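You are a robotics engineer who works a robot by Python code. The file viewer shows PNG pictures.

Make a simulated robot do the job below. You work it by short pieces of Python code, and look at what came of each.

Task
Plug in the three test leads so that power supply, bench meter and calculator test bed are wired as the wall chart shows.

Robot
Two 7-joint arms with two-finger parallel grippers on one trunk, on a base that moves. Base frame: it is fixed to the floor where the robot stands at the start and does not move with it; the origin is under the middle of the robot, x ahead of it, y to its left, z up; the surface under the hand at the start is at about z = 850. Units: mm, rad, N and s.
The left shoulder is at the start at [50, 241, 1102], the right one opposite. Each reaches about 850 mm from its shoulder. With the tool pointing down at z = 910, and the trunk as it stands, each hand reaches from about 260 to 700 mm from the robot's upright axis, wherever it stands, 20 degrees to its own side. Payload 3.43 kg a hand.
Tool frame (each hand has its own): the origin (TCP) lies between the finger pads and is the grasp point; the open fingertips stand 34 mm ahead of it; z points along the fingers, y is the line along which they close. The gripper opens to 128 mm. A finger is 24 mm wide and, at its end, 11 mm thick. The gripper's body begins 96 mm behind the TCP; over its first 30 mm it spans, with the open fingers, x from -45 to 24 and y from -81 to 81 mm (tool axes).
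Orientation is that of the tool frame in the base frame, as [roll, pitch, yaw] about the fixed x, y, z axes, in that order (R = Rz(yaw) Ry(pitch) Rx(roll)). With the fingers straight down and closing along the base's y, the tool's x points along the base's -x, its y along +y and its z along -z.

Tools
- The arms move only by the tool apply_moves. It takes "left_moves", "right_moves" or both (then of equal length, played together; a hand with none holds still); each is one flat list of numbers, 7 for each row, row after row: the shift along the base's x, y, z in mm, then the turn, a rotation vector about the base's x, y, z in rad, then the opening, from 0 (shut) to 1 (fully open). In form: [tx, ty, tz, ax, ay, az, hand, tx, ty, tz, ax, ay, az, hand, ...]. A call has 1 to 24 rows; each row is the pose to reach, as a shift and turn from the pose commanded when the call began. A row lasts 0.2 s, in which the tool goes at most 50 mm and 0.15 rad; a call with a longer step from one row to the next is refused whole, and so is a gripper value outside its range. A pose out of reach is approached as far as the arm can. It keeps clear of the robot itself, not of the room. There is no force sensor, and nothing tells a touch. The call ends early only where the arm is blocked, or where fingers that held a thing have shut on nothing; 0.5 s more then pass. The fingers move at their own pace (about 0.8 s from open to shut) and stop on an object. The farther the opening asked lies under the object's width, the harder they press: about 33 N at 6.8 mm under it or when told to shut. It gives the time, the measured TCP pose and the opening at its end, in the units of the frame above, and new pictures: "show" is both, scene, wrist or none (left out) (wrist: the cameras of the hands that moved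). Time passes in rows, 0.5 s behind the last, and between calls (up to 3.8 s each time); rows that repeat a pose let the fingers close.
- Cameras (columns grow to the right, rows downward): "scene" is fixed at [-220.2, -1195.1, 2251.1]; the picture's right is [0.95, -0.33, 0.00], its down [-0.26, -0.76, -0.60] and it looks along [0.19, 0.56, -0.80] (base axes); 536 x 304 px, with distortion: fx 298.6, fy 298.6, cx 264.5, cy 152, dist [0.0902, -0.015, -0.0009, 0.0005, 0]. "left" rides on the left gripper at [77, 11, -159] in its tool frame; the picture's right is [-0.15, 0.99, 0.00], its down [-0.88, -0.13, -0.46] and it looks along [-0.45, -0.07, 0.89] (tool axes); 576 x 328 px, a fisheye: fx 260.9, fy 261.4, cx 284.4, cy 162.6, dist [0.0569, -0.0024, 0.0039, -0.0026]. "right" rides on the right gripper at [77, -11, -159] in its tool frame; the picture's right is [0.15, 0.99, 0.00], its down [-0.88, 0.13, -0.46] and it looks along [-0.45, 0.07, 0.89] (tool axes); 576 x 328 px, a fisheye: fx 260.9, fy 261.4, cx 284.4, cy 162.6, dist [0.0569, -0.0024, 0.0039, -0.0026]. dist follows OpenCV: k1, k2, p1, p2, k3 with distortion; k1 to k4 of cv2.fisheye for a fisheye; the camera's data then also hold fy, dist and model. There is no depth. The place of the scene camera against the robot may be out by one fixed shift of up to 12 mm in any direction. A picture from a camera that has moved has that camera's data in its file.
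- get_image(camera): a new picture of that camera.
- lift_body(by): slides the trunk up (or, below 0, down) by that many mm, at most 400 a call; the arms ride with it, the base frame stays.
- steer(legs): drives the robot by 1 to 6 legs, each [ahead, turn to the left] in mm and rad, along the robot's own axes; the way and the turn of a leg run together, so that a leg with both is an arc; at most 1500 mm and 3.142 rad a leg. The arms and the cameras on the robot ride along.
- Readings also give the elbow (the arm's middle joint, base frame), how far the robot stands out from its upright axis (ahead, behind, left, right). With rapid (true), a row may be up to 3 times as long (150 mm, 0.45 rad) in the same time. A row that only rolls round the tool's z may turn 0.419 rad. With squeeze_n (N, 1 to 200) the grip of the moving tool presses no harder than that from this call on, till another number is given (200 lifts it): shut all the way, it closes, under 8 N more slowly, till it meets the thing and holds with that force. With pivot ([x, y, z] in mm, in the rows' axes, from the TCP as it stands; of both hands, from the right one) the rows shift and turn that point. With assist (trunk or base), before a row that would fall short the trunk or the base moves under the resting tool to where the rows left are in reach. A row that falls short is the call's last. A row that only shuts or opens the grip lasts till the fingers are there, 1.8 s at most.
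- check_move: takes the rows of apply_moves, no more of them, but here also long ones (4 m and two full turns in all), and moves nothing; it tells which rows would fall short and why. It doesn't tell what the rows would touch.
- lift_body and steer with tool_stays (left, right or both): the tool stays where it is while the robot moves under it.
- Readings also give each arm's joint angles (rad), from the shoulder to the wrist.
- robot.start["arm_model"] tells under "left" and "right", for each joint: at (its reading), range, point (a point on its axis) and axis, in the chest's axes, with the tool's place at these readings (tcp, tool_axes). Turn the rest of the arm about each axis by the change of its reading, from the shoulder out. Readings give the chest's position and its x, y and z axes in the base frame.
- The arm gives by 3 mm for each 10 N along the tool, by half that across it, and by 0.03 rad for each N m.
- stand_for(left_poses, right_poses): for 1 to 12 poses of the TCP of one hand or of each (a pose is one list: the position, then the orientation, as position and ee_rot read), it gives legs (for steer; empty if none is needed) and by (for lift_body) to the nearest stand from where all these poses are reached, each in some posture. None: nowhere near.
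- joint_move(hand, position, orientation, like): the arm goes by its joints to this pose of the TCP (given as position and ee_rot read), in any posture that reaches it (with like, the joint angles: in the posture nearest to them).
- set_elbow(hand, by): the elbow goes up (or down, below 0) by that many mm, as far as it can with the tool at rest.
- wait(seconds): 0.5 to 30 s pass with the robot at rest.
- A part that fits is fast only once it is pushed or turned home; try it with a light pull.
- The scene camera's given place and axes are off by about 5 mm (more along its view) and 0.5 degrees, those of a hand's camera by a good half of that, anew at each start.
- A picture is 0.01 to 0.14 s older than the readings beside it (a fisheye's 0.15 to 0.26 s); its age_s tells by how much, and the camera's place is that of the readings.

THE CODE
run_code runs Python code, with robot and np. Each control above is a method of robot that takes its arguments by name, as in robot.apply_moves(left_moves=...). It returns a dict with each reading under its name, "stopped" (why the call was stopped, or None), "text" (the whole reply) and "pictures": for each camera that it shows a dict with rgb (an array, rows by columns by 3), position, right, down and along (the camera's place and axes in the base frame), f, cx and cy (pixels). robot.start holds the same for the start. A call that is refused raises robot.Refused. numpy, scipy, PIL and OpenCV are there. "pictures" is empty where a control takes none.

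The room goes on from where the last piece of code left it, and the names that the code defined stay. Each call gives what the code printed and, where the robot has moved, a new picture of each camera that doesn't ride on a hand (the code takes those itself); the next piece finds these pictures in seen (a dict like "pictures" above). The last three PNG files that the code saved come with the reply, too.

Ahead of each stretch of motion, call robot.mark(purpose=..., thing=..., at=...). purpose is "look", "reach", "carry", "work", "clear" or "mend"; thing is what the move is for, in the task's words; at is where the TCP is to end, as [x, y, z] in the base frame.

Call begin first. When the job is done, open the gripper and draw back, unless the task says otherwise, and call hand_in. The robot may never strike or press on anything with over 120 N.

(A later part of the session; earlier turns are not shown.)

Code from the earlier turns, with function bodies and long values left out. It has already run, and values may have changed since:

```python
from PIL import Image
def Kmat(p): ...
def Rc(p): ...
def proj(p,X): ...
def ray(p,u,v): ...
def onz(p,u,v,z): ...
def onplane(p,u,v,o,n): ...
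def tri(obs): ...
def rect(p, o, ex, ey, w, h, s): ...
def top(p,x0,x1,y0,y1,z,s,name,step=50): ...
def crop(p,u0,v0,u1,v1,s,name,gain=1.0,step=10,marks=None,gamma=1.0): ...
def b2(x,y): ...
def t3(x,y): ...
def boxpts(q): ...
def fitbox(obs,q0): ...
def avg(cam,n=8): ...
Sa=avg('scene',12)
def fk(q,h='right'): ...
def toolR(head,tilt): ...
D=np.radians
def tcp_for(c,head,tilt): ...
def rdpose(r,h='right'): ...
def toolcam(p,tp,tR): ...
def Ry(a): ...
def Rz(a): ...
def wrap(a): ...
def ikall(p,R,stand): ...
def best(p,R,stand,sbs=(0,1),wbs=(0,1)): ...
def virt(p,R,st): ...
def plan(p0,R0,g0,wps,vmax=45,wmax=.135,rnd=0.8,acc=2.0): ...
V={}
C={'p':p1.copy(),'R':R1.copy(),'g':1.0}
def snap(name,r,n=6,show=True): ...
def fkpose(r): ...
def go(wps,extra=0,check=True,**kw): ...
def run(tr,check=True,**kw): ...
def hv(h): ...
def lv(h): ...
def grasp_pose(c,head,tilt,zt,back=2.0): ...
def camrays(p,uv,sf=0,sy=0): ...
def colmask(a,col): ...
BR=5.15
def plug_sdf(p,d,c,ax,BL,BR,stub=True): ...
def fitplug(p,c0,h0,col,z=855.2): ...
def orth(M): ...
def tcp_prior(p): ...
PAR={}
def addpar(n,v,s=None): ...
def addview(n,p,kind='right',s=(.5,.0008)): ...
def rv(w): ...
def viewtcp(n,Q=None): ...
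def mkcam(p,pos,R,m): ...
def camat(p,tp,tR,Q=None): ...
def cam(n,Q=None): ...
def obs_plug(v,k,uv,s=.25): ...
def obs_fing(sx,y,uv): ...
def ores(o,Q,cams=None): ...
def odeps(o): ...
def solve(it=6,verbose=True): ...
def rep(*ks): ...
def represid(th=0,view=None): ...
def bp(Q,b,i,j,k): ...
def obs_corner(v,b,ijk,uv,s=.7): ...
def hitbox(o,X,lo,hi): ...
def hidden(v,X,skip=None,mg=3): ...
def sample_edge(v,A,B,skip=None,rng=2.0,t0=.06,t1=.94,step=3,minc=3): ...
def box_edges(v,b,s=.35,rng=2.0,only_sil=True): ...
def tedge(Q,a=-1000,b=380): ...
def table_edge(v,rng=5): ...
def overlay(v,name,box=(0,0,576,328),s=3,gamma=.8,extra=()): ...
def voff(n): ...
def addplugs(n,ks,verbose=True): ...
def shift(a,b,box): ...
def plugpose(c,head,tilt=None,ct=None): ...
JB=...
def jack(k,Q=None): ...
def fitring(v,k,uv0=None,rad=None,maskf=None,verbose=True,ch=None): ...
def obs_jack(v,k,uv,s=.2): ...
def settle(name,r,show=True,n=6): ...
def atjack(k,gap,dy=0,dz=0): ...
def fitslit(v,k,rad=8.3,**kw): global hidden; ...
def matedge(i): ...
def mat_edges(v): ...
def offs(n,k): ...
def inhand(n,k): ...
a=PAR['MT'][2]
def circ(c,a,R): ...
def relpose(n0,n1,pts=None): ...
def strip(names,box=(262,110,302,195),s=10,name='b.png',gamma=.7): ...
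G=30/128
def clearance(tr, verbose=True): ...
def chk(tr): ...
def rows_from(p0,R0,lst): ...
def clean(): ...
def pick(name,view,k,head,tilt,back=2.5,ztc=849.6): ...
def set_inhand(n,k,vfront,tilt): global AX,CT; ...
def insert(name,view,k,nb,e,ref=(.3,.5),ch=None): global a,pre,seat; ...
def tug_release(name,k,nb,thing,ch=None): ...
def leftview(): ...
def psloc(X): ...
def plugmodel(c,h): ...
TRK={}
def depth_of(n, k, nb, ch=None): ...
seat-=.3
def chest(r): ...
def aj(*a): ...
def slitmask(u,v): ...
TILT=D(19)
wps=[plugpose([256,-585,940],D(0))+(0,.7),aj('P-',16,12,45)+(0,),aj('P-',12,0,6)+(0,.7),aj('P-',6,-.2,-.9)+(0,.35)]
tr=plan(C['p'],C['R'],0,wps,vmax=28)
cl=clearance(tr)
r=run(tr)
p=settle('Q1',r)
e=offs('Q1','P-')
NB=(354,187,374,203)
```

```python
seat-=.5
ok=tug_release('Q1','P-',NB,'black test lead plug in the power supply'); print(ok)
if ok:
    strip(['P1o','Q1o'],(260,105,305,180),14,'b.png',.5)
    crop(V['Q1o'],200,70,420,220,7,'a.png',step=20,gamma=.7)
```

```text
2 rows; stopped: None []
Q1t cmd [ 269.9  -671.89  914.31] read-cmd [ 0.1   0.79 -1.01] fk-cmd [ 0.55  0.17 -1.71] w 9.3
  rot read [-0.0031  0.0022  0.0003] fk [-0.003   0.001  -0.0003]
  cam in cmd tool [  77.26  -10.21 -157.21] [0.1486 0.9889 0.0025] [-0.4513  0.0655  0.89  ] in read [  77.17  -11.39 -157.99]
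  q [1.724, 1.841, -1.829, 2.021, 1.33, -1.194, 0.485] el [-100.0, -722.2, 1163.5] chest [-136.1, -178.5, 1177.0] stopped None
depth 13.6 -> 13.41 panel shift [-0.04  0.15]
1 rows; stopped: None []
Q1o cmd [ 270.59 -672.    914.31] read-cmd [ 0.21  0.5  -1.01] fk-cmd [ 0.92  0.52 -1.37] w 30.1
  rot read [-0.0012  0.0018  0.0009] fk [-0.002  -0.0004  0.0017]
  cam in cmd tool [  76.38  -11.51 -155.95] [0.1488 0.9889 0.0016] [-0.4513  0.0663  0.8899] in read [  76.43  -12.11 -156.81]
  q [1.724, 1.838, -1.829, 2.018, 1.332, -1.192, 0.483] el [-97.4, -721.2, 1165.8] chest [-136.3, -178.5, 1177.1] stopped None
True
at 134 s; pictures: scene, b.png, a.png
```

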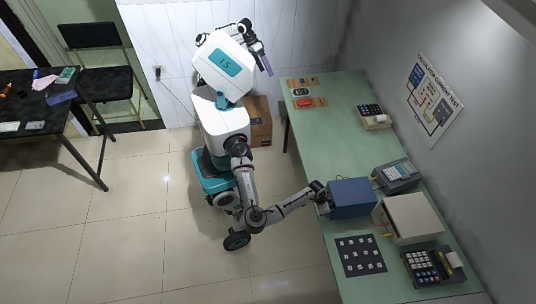

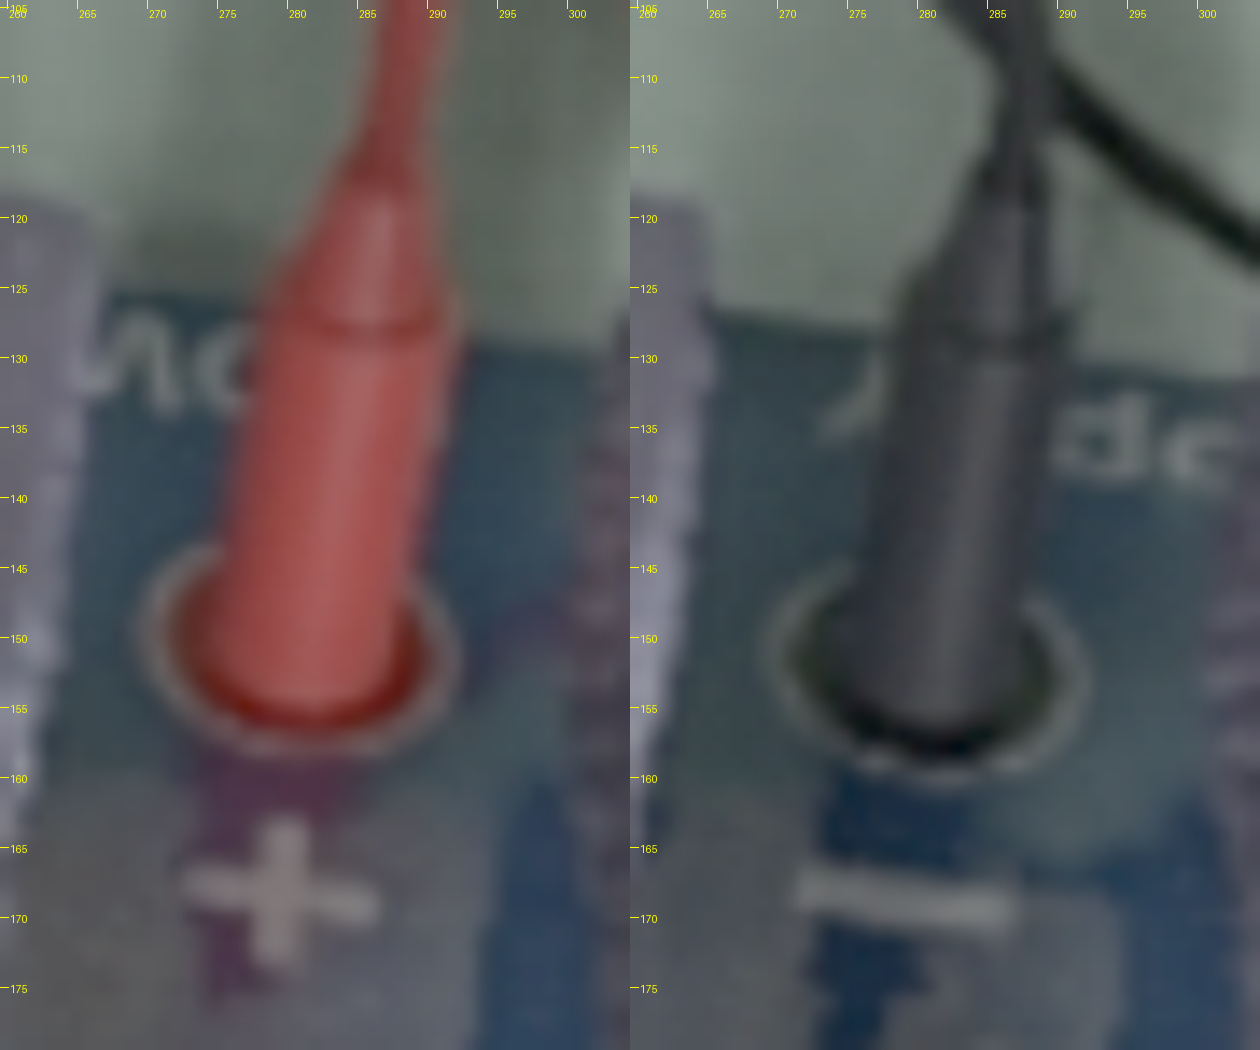

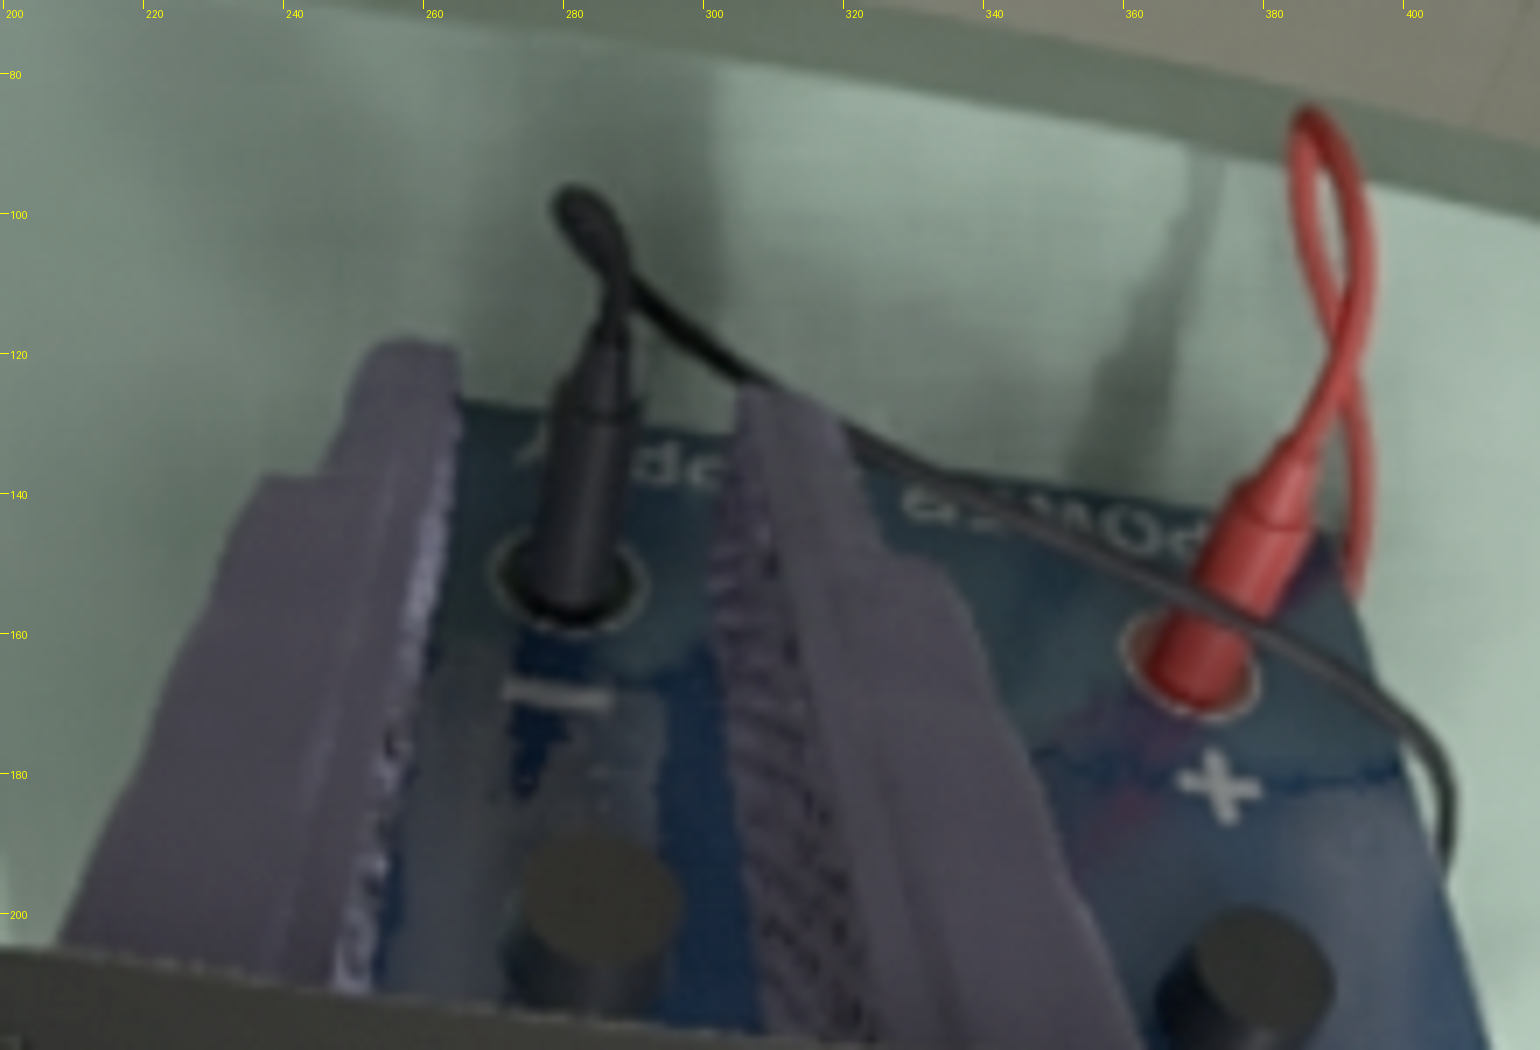

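```python
endp=np.array([385,-790,1135.])
robot.mark(purpose='clear',thing='test leads, all plugged in',at=[float(x) for x in endp])
wps=[(C['p']-C['R'][:,2]*45-hv(a)*8,C['R'],G,.6),([238,-700,1060],toolR(D(-4),D(18)),.6),([300,-765,1125],toolR(D(4),D(16)),1.0),(endp,toolR(D(10),D(15)),1.0)]
tr=plan(C['p'],C['R'],G,wps); cl=clearance(tr); print(np.round(cl[:,0]),chk(tr)); assert cl[3:,0].min()>25
r=run(tr); p=settle('F',r)
addview('F',p,s=(.8,.001))
ex=[]
for k in ['COM','mA','B+','B-']:
    aa=PAR[JB[k][0]][2]; ex+=[circ(jack(k),aa,BR),circ(jack(k)-hv(aa)*26.5,aa,BR)]
uv=proj(cam('F'),[jack(k) for k in ['COM','B+']]); print(uv)
bx=(int(uv[:,0].min())-25,int(uv[:,1].min())-40,int(uv[:,0].max())+25,int(uv[:,1].max())+20)
crop(p,*bx,8,'b.png',step=10,gamma=.7)
crop(avg('left',4),60,0,260,170,7,'c.png',step=20,gamma=.8)
```

```text
clear PS,MT,TB [  9. 179. 300.] [ 0 10 10]
[ 9. 17. 26. 31. 34. 50. 68. 83. 94. 98. 99.] every row is in reach
11 rows; stopped: None []
F cmd [ 385. -790. 1135.] read-cmd [-0.5  0.2 -0.8] fk-cmd [ 0.71  0.45 -0.96] w 127.4
  rot read [-0.0019 -0.0036  0.0034] fk [-0.0007 -0.0036  0.0022]
  cam in cmd tool [  78.61  -10.86 -156.17] [0.1514 0.9885 0.0016] [-0.4529  0.068   0.8889] in read [  77.5   -11.08 -157.05]
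  q [1.953, 1.199, -1.382, 0.789, 1.407, -1.82, -0.504] el [80.4, -685.1, 1229.0] chest [-136.4, -178.5, 1176.6] stopped None
[[225.33814401 105.97999121]
 [350.12131393 183.47682761]]
at 137 s; pictures: scene, a.png, b.png, c.png
```

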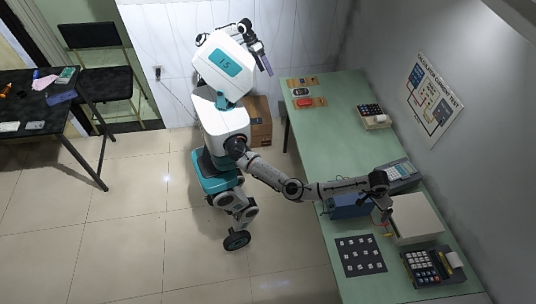

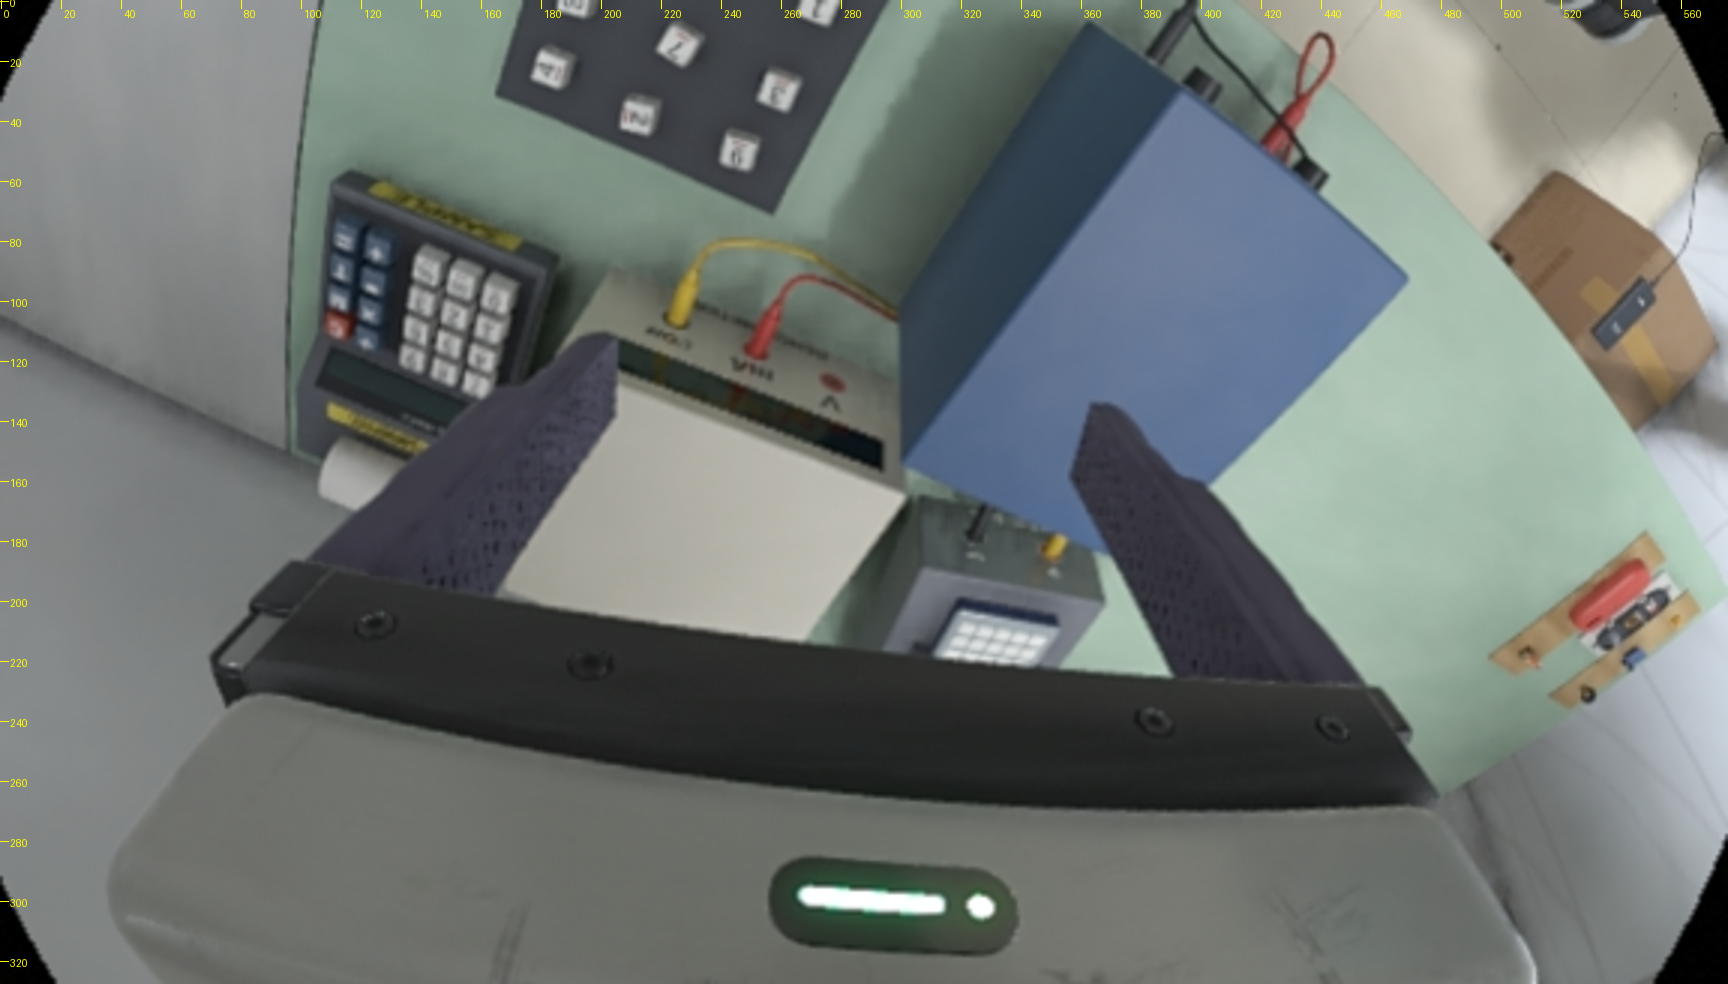

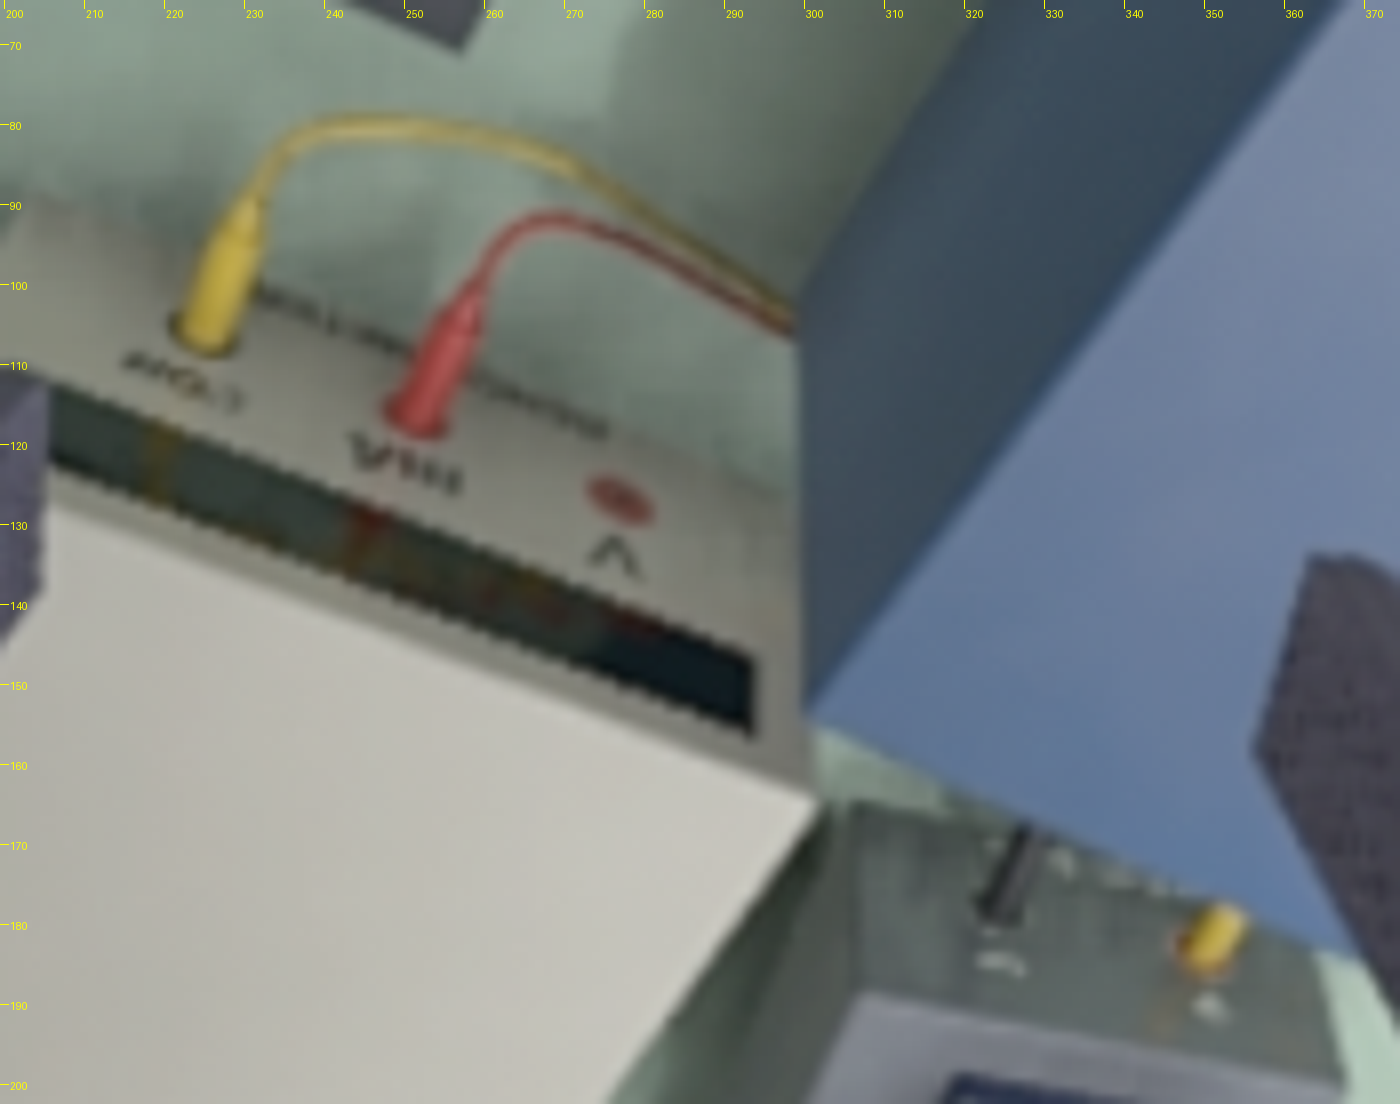

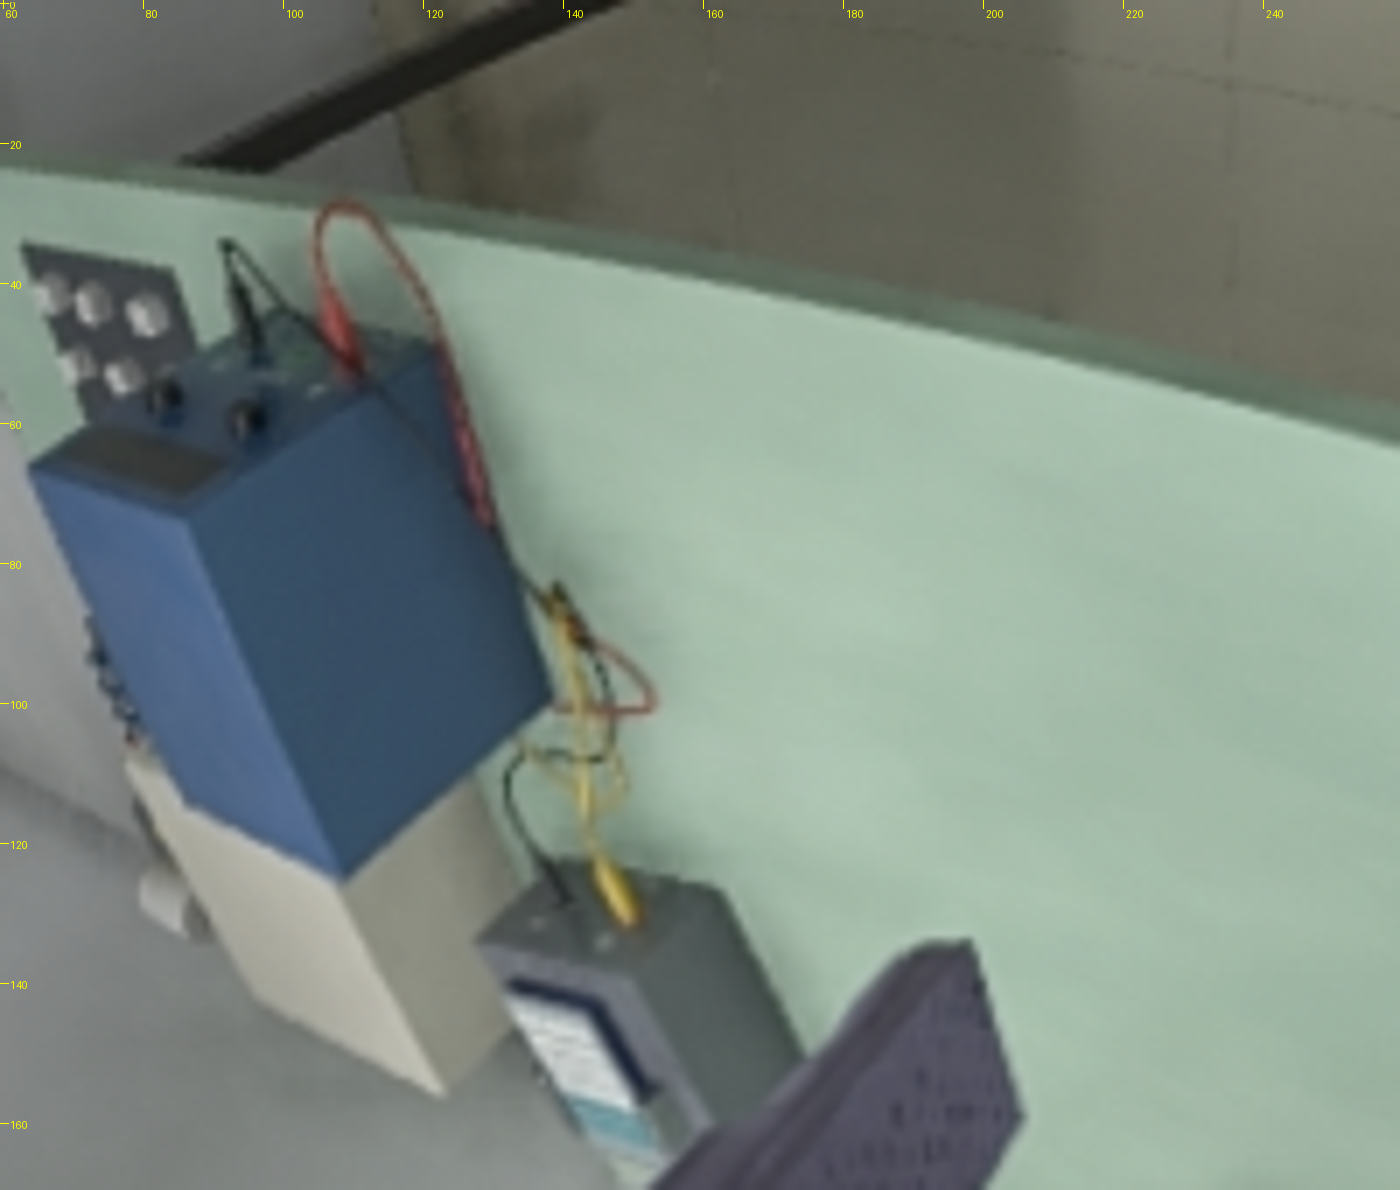

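```python
overlay('F','a.png',(210,85,365,195),10,.7,ex)
S3=avg('scene',8)
im=Image.new('RGB',(1600,976)); im.paste(crop(Sa,272,60,472,304,4,None,step=0,gamma=.8),(0,0)); im.paste(crop(S3,272,60,472,304,4,None,step=0,gamma=.8),(800,0)); im.save('b.png')
```

```text
at 137 s; pictures: a.png, b.png
```

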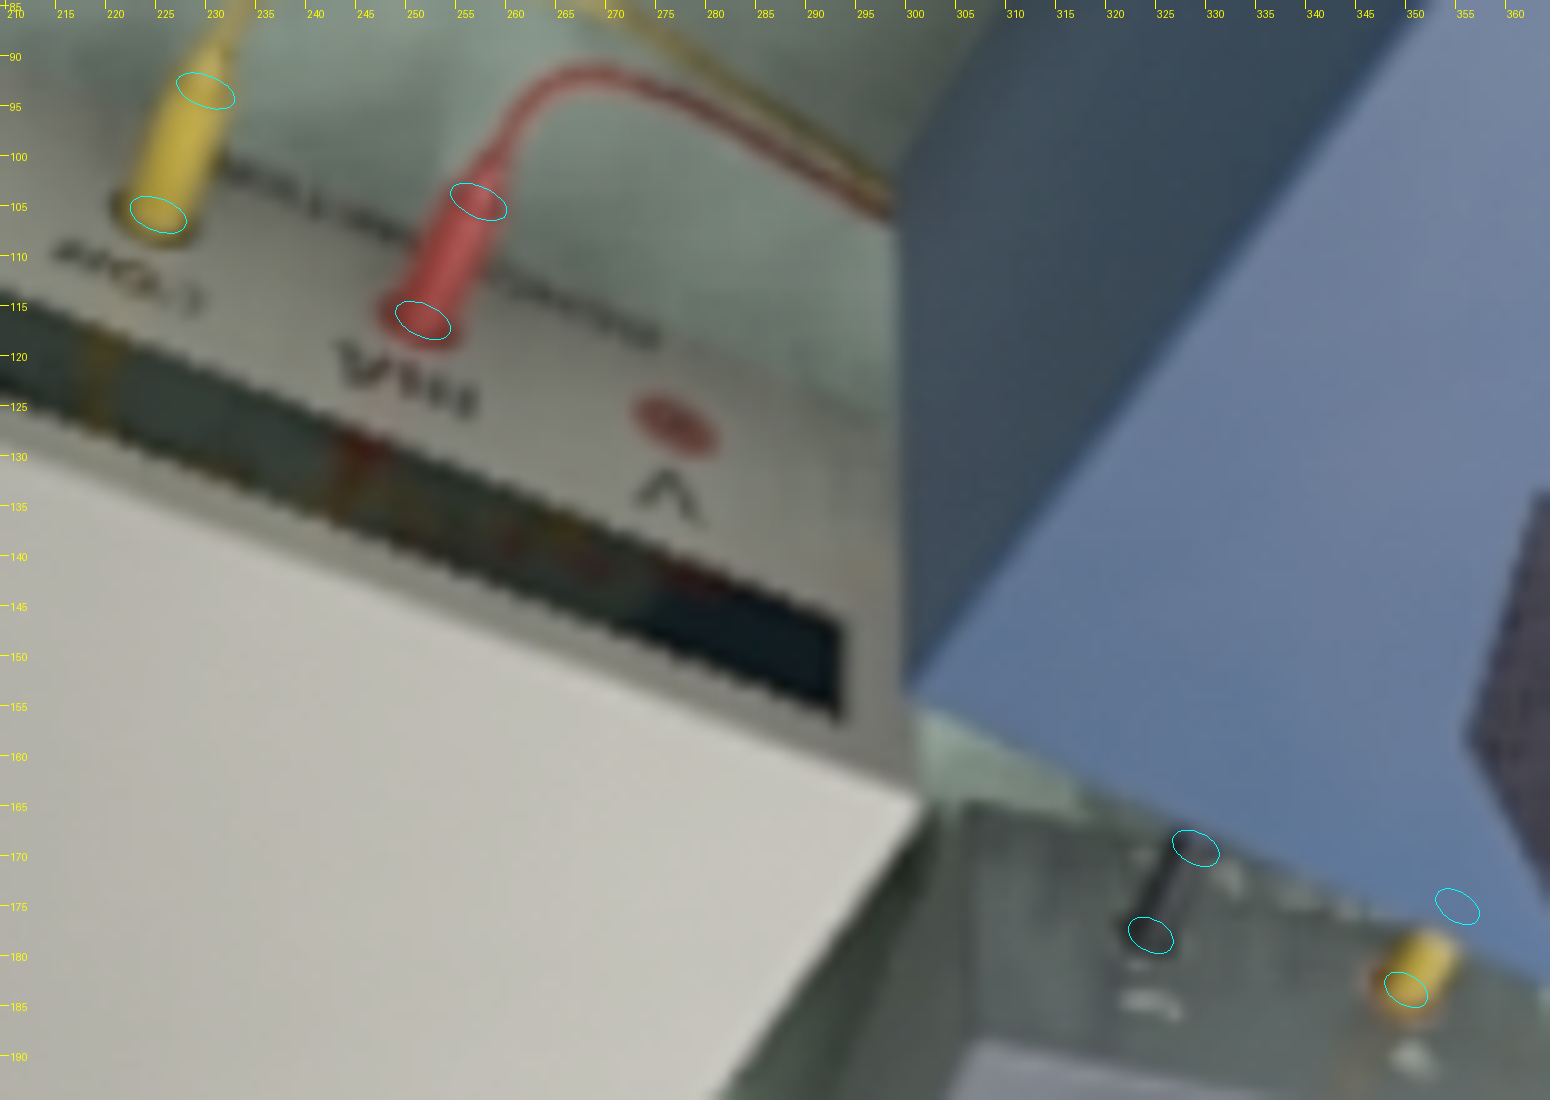

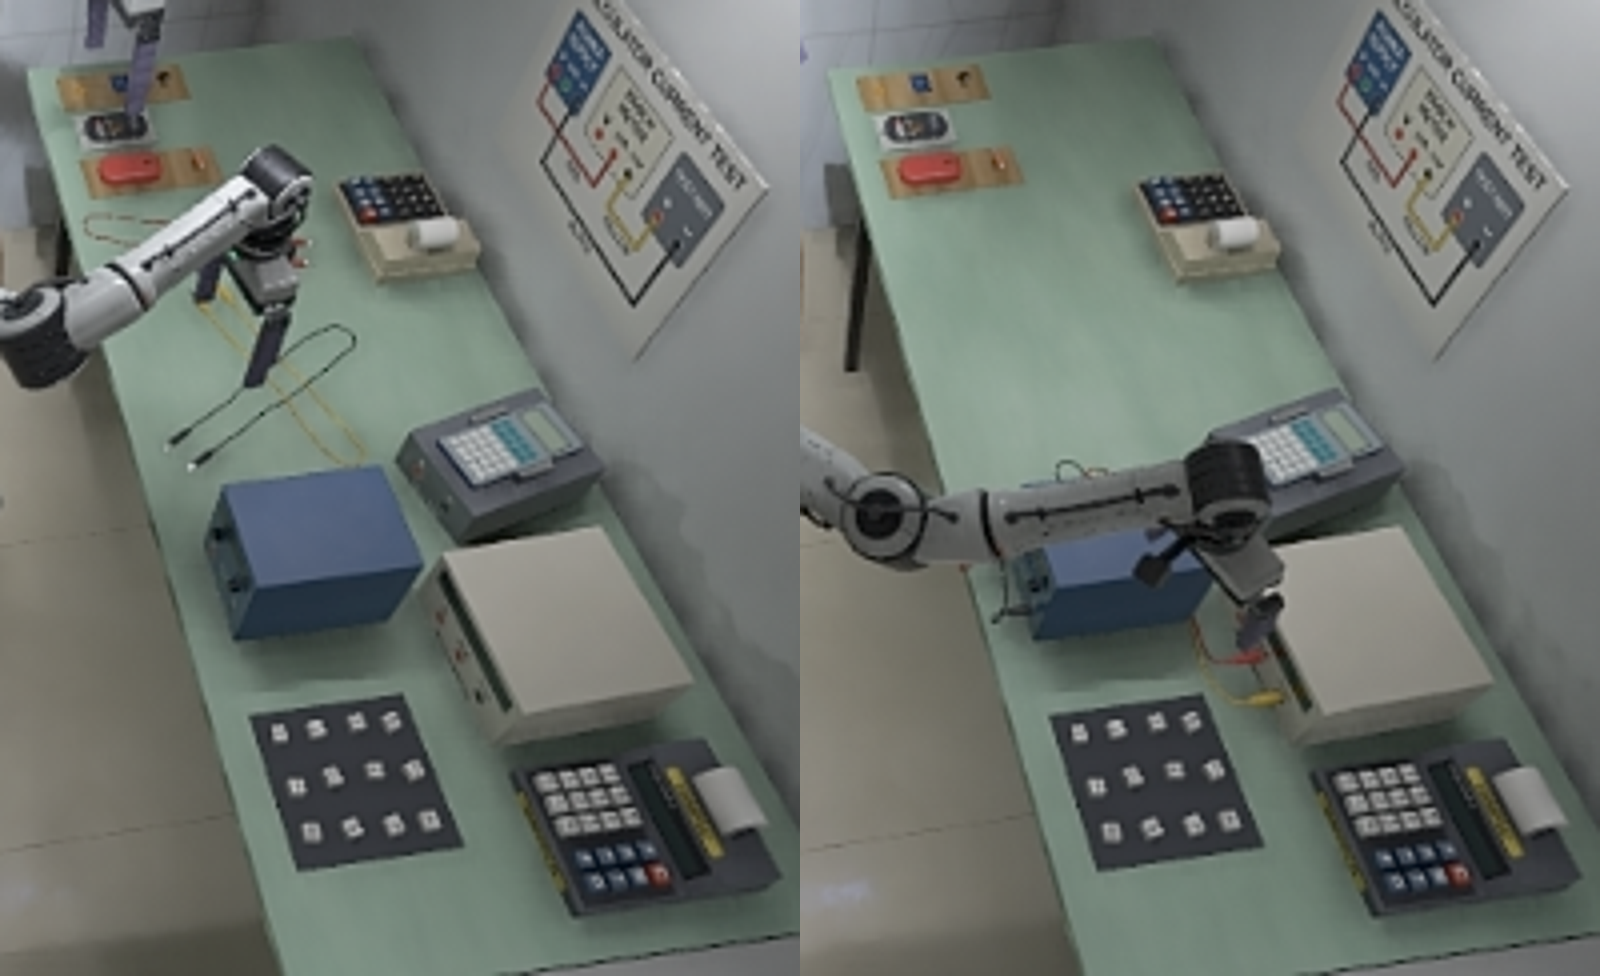

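Request:
hand_in()

```text
Handed in.
```

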